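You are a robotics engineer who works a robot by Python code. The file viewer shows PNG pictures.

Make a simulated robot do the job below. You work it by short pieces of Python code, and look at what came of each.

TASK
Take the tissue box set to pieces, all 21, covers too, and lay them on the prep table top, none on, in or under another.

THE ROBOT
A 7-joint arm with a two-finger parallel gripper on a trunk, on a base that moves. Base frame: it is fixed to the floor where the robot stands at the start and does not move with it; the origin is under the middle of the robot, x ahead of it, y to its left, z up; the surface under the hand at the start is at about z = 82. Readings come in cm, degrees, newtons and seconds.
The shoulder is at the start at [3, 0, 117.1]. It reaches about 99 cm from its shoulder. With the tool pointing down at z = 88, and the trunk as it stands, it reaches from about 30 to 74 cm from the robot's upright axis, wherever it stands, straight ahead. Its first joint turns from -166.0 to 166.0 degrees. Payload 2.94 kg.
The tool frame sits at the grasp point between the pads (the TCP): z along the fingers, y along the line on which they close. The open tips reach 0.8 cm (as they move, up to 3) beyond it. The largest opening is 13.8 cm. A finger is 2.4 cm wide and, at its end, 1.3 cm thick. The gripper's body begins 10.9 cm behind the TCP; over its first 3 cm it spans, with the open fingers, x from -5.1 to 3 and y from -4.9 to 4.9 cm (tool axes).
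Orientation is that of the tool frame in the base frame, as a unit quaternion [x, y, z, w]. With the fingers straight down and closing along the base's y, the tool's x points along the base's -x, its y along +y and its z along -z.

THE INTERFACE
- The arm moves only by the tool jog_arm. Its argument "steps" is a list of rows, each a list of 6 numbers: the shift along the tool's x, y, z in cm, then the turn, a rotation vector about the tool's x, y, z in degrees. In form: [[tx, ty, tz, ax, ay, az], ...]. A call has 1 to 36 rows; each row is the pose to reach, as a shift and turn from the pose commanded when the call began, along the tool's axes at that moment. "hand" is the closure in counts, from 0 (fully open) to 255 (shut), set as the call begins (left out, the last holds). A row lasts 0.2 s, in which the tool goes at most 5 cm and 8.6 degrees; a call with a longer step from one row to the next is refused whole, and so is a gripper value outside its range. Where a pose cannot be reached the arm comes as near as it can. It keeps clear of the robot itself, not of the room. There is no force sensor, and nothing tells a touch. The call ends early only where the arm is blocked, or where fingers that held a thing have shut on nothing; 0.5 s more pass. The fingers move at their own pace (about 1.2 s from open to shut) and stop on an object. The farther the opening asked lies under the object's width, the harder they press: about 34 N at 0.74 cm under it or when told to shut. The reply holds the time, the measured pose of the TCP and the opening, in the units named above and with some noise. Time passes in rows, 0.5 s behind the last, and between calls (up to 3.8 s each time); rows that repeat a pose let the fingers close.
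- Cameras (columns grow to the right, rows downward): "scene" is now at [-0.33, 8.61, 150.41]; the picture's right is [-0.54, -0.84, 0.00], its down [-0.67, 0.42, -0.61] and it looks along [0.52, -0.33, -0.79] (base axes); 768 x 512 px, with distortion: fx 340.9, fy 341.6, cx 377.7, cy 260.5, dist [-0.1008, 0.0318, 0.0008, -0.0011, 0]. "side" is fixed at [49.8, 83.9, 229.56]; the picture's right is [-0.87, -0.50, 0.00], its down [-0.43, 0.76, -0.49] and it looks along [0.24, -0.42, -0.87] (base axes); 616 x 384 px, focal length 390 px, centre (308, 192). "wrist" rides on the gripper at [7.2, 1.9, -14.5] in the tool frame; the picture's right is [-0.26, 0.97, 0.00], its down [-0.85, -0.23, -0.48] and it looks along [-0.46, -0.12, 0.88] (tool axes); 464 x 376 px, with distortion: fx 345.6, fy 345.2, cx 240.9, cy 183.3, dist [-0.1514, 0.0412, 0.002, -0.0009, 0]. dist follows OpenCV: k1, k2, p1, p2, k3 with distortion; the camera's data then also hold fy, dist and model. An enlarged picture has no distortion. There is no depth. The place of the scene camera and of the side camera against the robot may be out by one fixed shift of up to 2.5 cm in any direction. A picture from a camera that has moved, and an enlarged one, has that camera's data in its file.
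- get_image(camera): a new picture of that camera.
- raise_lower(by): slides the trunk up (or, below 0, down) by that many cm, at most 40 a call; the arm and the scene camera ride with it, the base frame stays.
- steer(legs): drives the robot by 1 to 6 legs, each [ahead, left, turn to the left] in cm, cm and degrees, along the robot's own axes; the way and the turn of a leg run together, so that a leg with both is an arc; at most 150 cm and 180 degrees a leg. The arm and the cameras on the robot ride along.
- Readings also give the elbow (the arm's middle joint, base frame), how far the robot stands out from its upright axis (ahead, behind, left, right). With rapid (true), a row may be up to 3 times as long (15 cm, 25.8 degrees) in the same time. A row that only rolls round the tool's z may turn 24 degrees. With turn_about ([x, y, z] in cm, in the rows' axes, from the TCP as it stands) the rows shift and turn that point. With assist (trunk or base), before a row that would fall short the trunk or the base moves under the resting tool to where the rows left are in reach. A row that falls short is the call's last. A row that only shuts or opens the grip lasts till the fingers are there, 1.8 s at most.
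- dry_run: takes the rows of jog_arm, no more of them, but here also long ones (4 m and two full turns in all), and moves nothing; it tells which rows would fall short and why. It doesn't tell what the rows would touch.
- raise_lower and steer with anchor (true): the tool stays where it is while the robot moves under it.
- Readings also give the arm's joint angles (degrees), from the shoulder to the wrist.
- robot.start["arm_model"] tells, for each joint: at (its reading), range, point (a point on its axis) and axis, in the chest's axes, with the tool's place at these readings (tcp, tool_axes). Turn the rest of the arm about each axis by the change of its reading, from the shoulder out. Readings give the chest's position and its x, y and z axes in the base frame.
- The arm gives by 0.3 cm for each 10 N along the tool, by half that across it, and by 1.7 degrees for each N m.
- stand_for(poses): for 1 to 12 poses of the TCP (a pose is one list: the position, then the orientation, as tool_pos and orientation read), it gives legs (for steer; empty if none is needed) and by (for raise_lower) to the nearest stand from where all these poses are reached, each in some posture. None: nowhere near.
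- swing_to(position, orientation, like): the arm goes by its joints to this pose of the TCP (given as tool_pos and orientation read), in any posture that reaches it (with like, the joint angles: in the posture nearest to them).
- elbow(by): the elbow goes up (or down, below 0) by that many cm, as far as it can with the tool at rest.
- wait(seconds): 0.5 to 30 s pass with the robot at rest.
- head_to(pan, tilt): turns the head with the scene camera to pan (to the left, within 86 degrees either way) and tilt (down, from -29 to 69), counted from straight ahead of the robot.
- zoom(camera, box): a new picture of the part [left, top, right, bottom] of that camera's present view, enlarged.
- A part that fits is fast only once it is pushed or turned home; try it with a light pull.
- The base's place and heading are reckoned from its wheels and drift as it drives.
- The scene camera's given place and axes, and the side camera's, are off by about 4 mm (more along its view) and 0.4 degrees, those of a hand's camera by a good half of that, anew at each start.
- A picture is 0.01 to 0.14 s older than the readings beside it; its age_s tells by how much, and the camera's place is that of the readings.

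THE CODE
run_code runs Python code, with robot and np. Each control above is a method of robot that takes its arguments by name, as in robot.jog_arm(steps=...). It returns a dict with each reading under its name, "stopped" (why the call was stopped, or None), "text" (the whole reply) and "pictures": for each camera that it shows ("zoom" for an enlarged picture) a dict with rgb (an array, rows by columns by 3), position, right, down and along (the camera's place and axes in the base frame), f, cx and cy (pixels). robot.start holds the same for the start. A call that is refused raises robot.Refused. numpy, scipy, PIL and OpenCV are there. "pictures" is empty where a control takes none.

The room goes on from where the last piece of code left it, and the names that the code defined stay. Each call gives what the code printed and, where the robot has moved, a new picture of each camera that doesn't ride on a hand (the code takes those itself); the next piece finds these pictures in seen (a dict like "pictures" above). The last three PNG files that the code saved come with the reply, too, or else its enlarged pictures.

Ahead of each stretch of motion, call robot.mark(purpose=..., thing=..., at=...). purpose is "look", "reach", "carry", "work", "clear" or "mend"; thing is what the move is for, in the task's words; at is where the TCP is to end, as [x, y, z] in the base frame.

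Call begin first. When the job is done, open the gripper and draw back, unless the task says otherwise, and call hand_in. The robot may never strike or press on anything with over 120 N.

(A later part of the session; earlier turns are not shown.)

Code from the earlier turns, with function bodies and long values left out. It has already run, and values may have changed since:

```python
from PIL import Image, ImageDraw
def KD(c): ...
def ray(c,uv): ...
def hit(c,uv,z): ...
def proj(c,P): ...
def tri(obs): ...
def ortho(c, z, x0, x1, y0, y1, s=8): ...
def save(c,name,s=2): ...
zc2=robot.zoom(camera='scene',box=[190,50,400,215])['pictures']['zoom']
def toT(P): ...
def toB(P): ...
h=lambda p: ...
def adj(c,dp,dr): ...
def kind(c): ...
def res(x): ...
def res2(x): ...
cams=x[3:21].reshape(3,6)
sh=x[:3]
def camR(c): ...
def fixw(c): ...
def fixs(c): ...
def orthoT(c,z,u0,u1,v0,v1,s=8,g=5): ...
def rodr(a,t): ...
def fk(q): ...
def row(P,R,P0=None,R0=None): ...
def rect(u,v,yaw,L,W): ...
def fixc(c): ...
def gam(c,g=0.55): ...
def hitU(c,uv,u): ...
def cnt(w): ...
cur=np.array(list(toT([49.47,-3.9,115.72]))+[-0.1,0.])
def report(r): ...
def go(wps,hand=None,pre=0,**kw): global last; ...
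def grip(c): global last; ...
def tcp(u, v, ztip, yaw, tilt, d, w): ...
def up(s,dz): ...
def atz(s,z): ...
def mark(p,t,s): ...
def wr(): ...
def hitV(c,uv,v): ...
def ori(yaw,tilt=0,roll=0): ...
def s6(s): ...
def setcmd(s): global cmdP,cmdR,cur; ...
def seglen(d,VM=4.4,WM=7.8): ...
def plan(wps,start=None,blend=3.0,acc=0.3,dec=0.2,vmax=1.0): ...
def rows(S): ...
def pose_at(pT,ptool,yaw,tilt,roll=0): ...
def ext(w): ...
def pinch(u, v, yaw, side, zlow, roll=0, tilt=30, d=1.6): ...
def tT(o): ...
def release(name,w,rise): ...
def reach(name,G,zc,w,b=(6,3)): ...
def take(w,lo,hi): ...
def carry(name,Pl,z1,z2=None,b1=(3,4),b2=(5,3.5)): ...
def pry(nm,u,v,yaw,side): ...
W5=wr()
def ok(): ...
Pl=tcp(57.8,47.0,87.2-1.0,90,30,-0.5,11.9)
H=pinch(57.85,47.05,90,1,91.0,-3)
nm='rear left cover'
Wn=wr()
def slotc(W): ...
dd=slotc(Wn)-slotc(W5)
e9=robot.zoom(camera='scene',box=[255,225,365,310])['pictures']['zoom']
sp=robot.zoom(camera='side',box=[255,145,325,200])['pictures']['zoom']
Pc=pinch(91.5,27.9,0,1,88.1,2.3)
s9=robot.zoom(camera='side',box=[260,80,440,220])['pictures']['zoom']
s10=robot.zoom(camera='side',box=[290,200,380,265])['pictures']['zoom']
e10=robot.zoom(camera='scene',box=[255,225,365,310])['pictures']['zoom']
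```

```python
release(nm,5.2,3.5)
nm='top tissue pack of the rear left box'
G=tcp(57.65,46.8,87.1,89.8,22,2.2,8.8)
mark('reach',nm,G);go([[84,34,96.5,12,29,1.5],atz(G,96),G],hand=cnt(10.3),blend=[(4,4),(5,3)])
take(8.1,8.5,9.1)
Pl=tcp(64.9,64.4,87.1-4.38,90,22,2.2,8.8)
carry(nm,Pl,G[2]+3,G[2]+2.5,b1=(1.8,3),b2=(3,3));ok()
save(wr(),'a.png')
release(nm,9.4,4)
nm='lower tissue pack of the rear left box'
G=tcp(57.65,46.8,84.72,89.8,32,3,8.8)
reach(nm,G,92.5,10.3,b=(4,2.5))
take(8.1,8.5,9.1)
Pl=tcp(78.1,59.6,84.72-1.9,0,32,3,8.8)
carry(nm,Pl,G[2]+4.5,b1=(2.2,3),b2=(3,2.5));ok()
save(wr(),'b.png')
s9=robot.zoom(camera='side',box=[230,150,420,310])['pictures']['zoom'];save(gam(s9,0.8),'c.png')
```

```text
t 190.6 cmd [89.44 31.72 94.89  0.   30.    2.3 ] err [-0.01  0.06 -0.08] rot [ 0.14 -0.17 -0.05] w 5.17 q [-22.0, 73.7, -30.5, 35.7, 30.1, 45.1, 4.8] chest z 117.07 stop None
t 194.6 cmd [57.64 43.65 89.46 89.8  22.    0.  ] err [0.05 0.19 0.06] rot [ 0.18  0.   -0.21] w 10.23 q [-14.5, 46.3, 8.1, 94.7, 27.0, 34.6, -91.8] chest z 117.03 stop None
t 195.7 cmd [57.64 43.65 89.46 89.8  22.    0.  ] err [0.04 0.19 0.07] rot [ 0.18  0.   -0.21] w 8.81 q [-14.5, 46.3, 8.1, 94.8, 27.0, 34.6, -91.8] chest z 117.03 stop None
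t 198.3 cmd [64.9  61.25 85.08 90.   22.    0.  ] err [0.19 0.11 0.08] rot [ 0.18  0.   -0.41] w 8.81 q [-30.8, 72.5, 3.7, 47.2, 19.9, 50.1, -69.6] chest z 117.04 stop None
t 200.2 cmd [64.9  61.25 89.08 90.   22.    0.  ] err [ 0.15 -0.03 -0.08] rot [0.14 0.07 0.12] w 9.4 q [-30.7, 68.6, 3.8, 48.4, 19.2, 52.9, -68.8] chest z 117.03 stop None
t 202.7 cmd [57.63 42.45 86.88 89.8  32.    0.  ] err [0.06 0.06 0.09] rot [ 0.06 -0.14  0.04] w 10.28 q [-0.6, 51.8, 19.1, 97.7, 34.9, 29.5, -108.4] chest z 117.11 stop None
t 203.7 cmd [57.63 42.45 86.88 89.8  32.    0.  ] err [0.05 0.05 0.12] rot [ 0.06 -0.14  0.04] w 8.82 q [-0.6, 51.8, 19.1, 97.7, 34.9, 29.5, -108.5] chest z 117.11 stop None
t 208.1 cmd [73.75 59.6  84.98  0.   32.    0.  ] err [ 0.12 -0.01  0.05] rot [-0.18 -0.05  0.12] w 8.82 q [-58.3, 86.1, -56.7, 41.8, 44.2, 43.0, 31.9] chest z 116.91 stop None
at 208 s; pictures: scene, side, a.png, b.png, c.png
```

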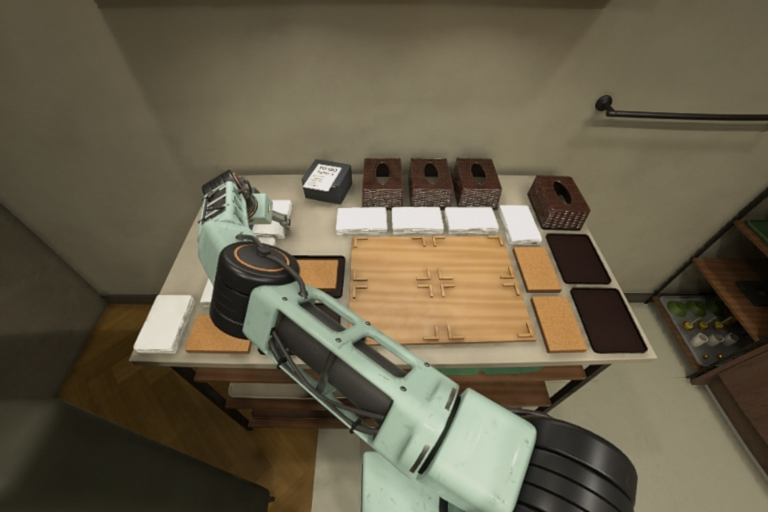

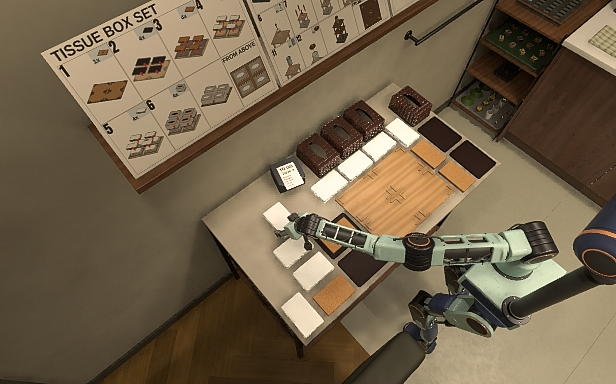

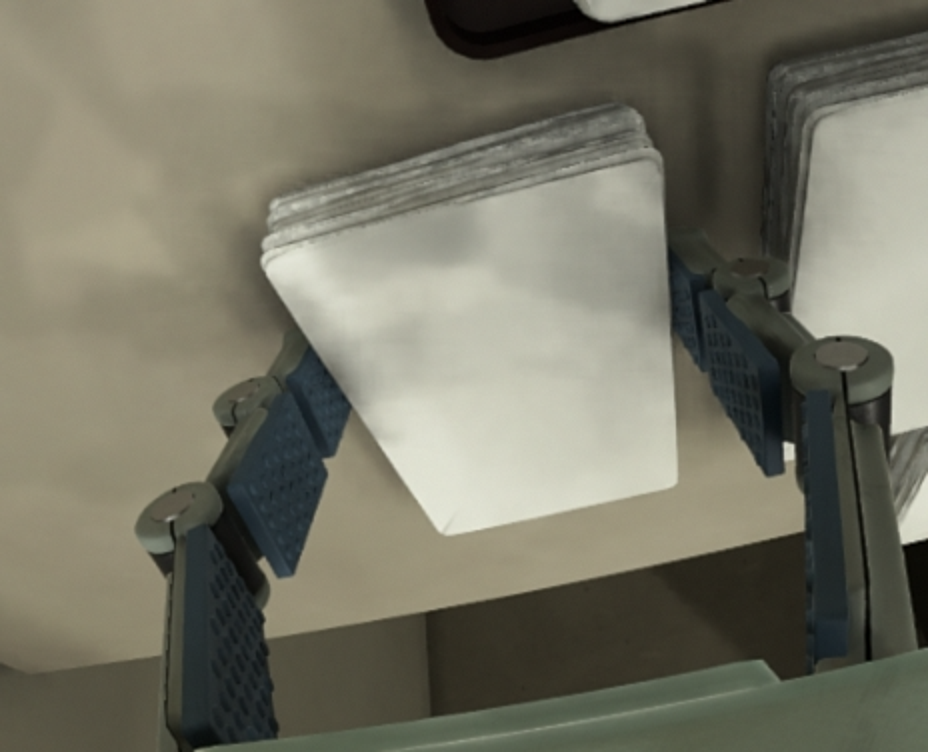

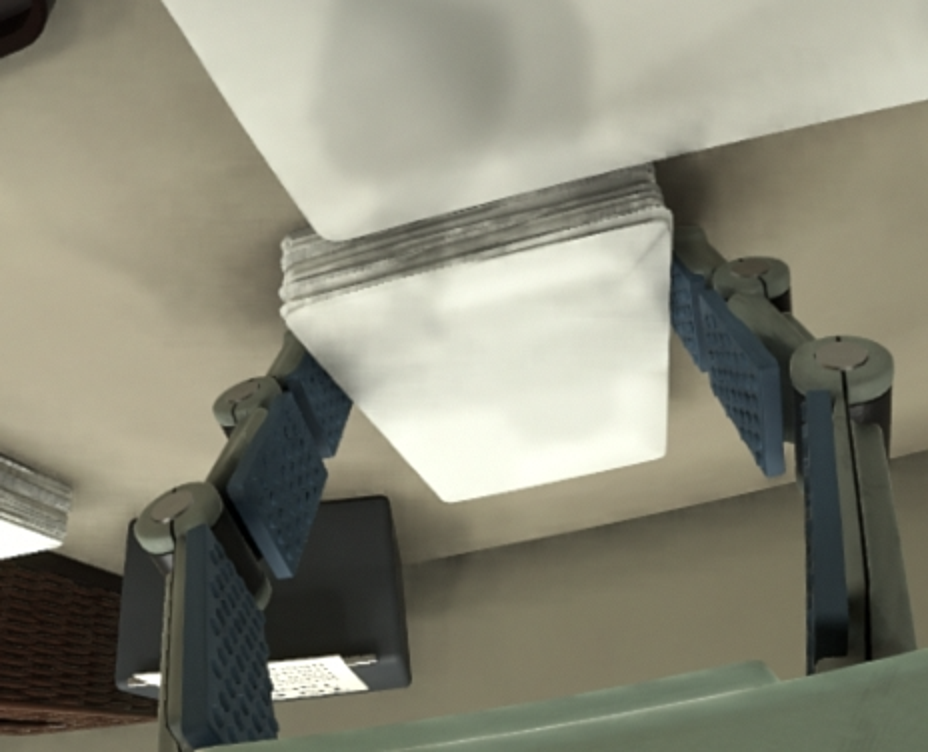

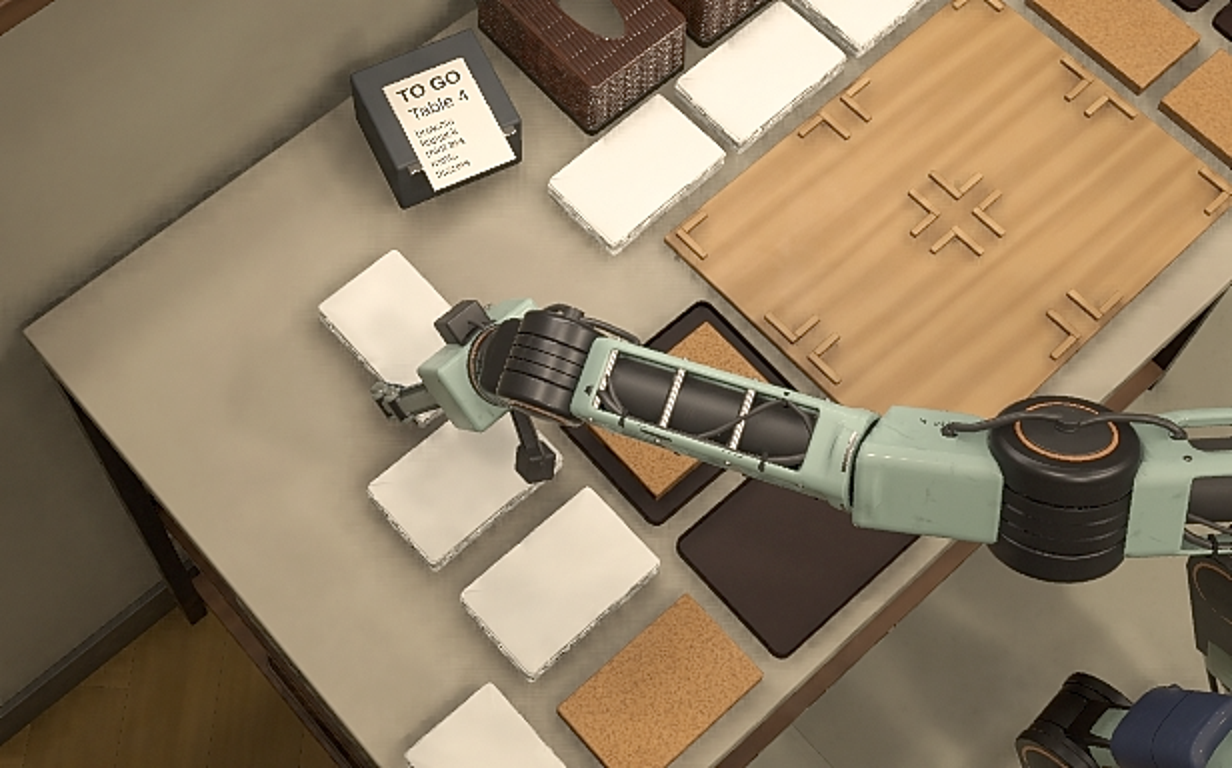

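```python
release(nm,9.5,4.5)
nm='riser of the rear left box'
G=tcp(57.65,46.8,82.92,89.8,7,1.8,8.8)
mark('reach',nm,G);go([atz(G,90.5),G],hand=cnt(10.1),blend=[(4,2.5)])
take(8.1,8.5,9.1)
Pl=tcp(73.1,48.0,82.92-0.27,0,7,1.8,8.8)
carry(nm,Pl,G[2]+4.5,b1=(2,3),b2=(2.5,1.8));ok()
save(wr(),'b.png')
s9=robot.zoom(camera='side',box=[230,150,420,310])['pictures']['zoom'];save(gam(s9,0.8),'c.png')
```

```text
t 209.9 cmd [73.75 59.6  89.48  0.   32.    0.  ] err [ 0.16 -0.02  0.  ] rot [-0.18 -0.05  0.12] w 9.47 q [-59.2, 81.2, -56.4, 44.8, 42.9, 44.9, 29.8] chest z 116.9 stop None
t 213.9 cmd [57.64 44.69 85.45 89.8   7.    0.  ] err [-0.05 -0.09 -0.09] rot [-0.23 -0.15 -0.21] w 10.07 q [-40.1, 53.7, -18.0, 86.5, 31.4, 41.8, -83.7] chest z 117.03 stop None
t 215.0 cmd [57.64 44.69 85.45 89.8   7.    0.  ] err [-0.05 -0.09 -0.07] rot [-0.23 -0.15 -0.21] w 8.81 q [-40.1, 53.7, -18.0, 86.5, 31.3, 41.8, -83.7] chest z 117.03 stop None
t 219.3 cmd [70.99 48.   85.18  0.    7.    0.  ] err [-0.07 -0.01  0.01] rot [ 0.03 -0.09 -0.05] w 8.81 q [-42.8, 77.5, -40.5, 43.8, 41.0, 62.2, 14.6] chest z 117.02 stop None
at 219 s; pictures: scene, side, b.png, c.png
```

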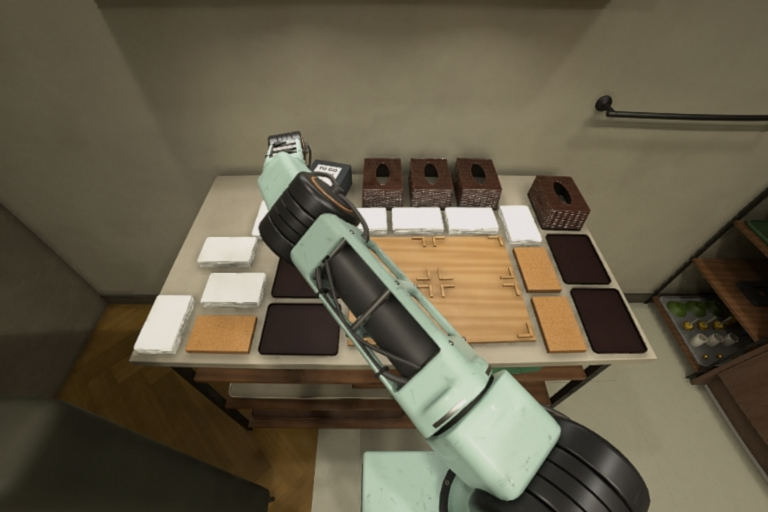

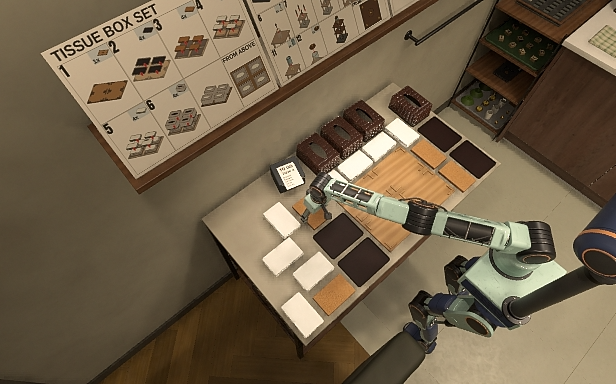

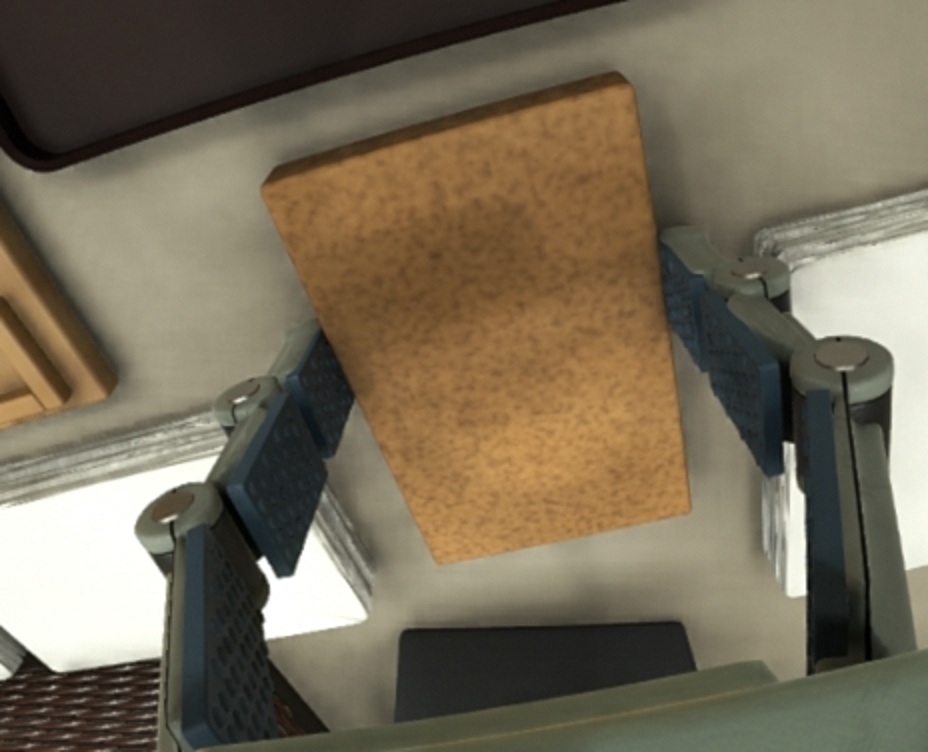

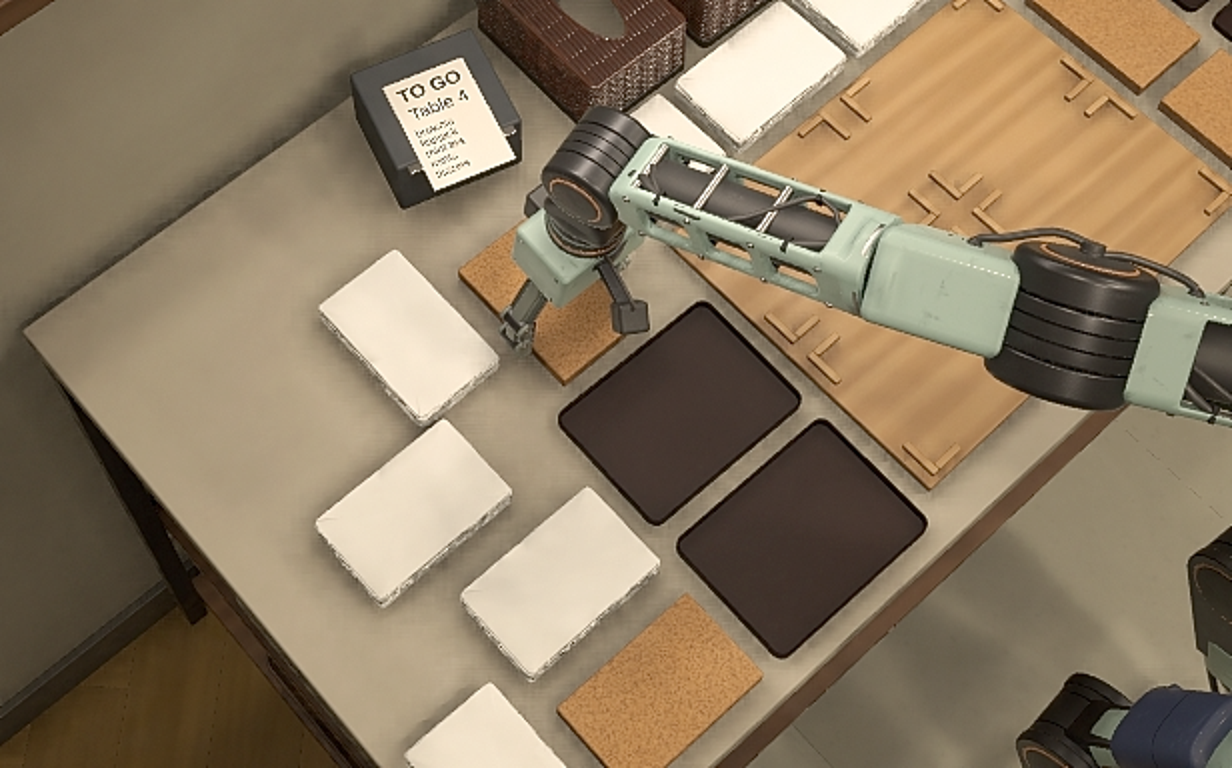

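```python
release(nm,9.4,5)
E=s6([47,16,113,0,0,0]);mark('clear','tissue box set',E)
go([up(cur,9),E],hand=0,blend=[(7,12)])
sf=robot.zoom(camera='side',box=[190,70,520,355])['pictures']['zoom'];
ef=robot.zoom(camera='scene',box=[120,140,670,375])['pictures']['zoom'];save(ef,'a.png',2)
sl=robot.zoom(camera='side',box=[230,150,420,350])['pictures']['zoom'];save(sl,'b.png',2)
sr=robot.zoom(camera='side',box=[280,70,510,215])['pictures']['zoom'];save(sr,'c.png',2)
```

```text
t 221.2 cmd [70.99 48.   90.18  0.    7.    0.  ] err [0.16 0.04 0.03] rot [ 0.03 -0.09 -0.05] w 9.39 q [-43.9, 73.6, -43.7, 44.8, 42.1, 66.4, 13.8] chest z 117.04 stop None
t 224.8 cmd [ 47.  16. 113.   0.   0.   0.] err [0.05 0.05 0.11] rot [-0.19 -0.26 -0.01] w 13.75 q [-64.8, 11.0, -69.8, 112.1, 11.3, 64.3, -9.5] chest z 117.06 stop None
at 225 s; pictures: scene, side, a.png, b.png, c.png
```

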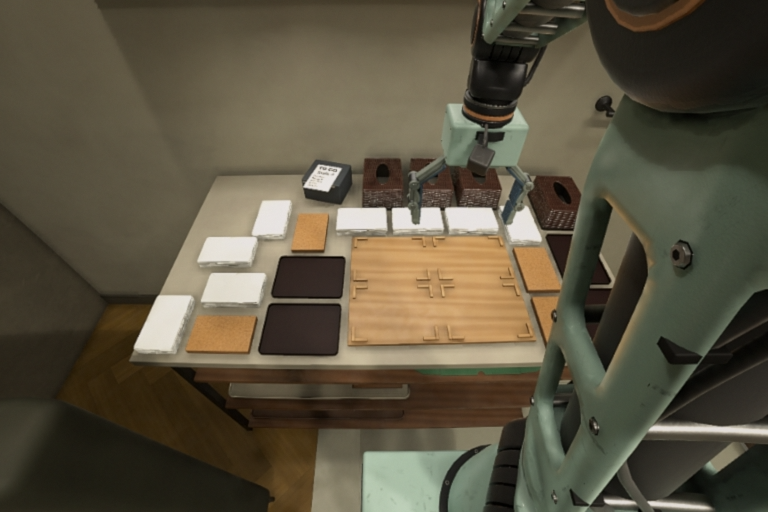

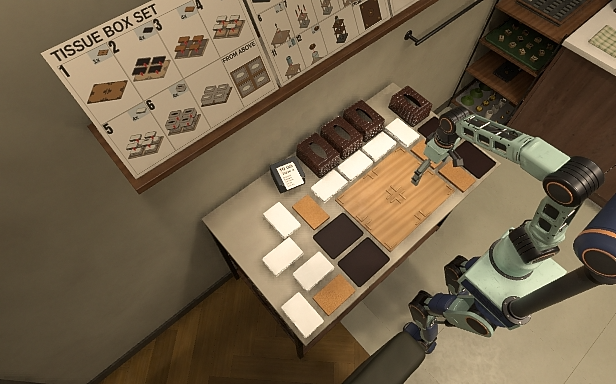

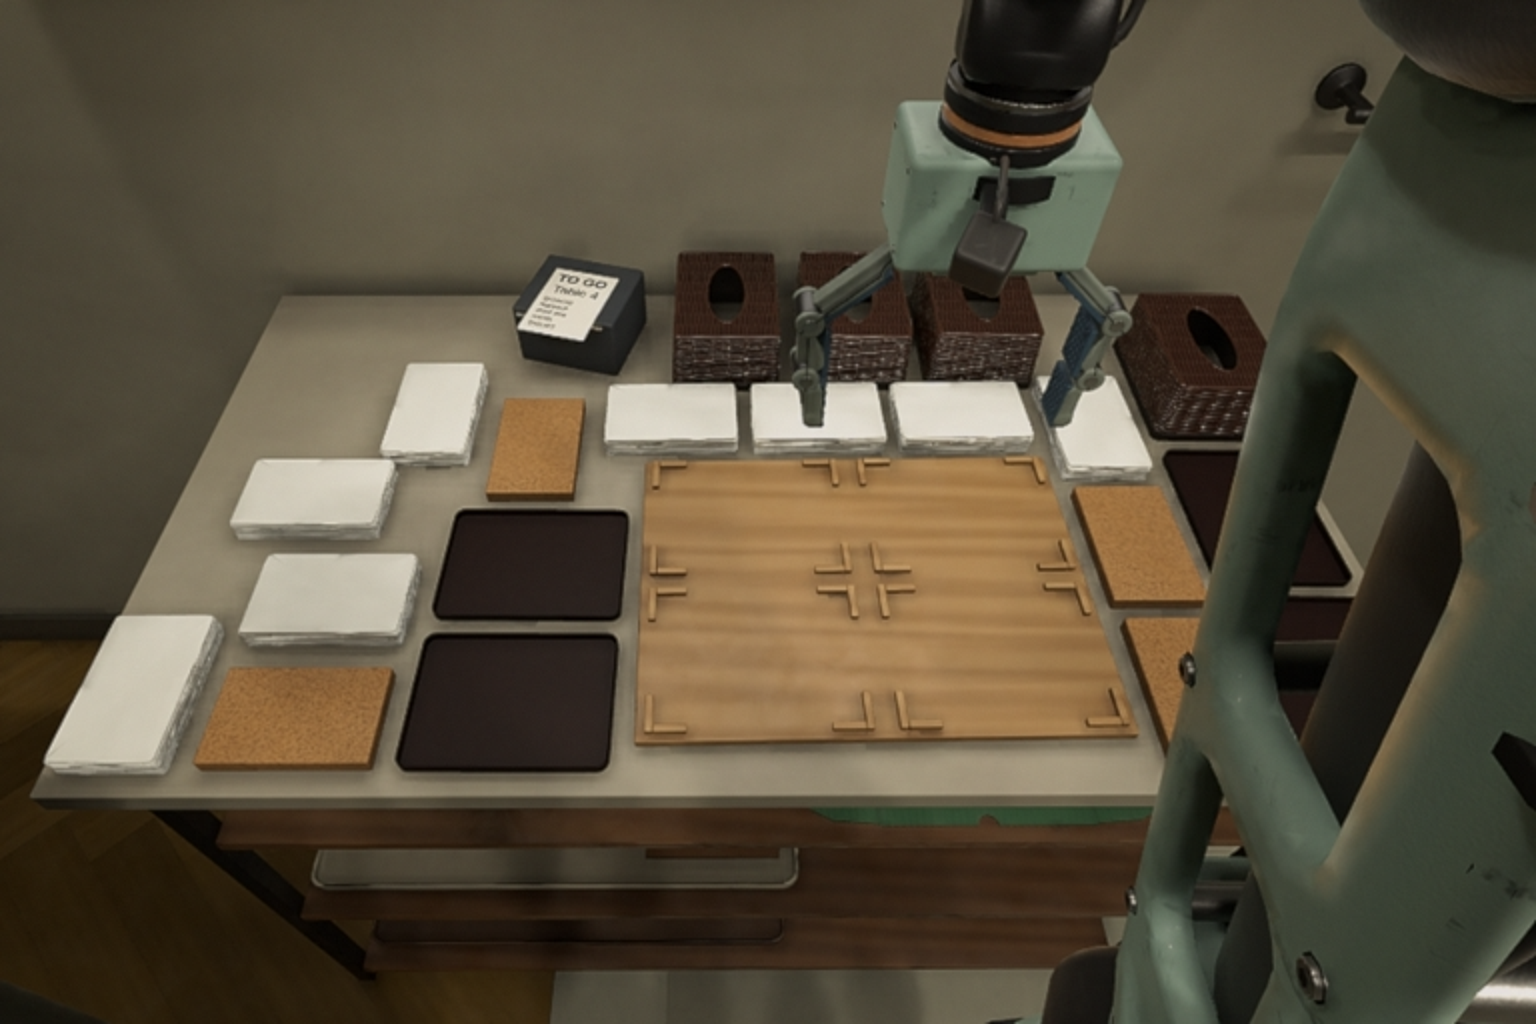

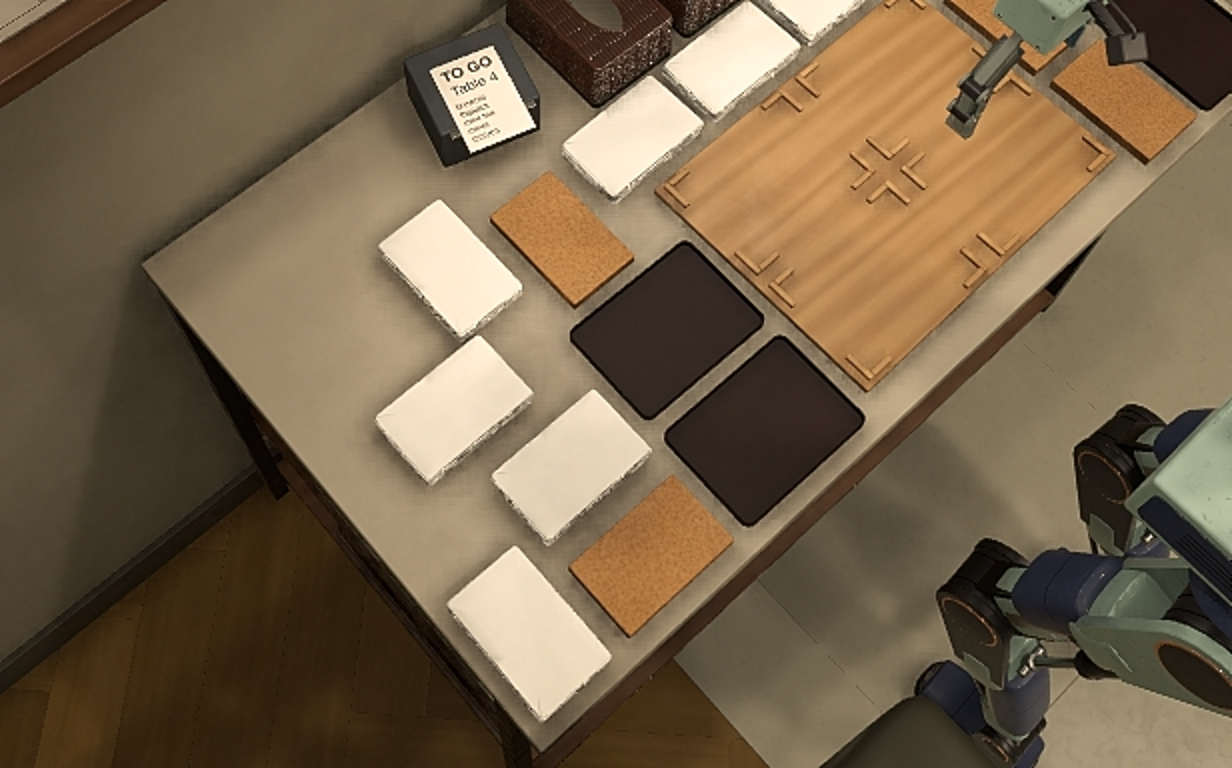

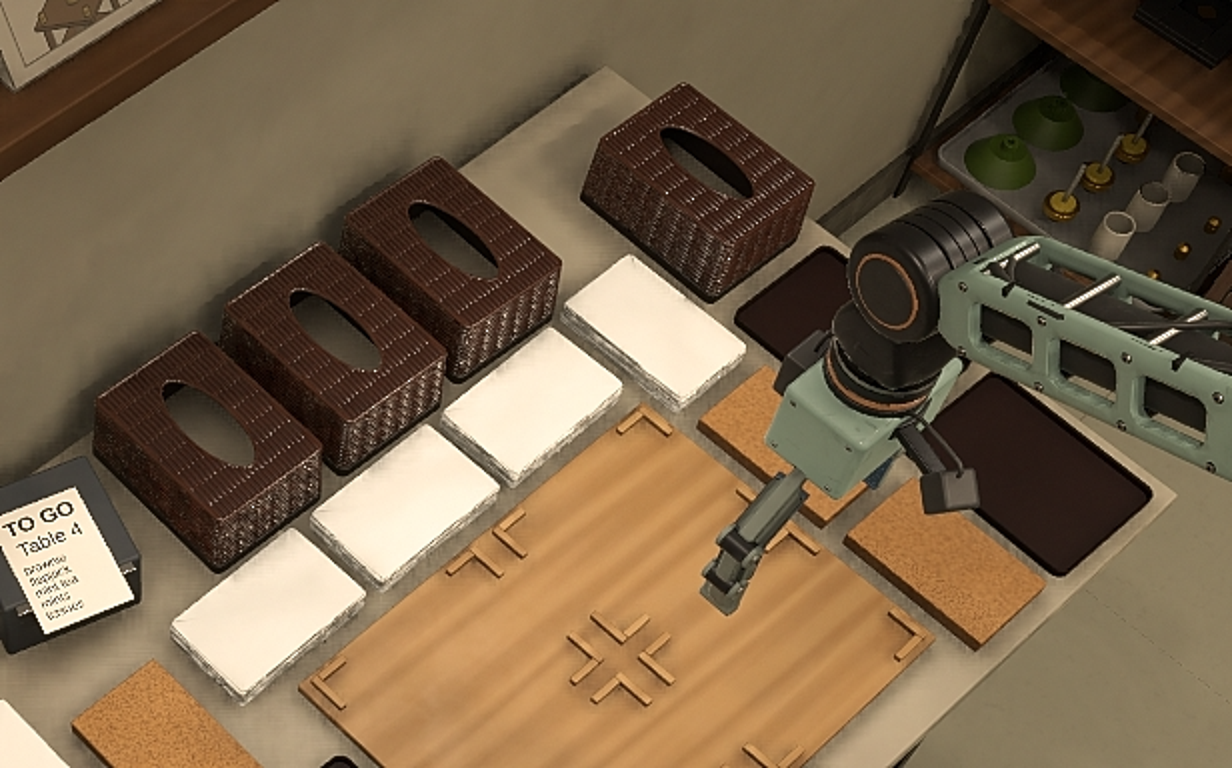

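Request:
hand_in()

```text
Handed in.
```

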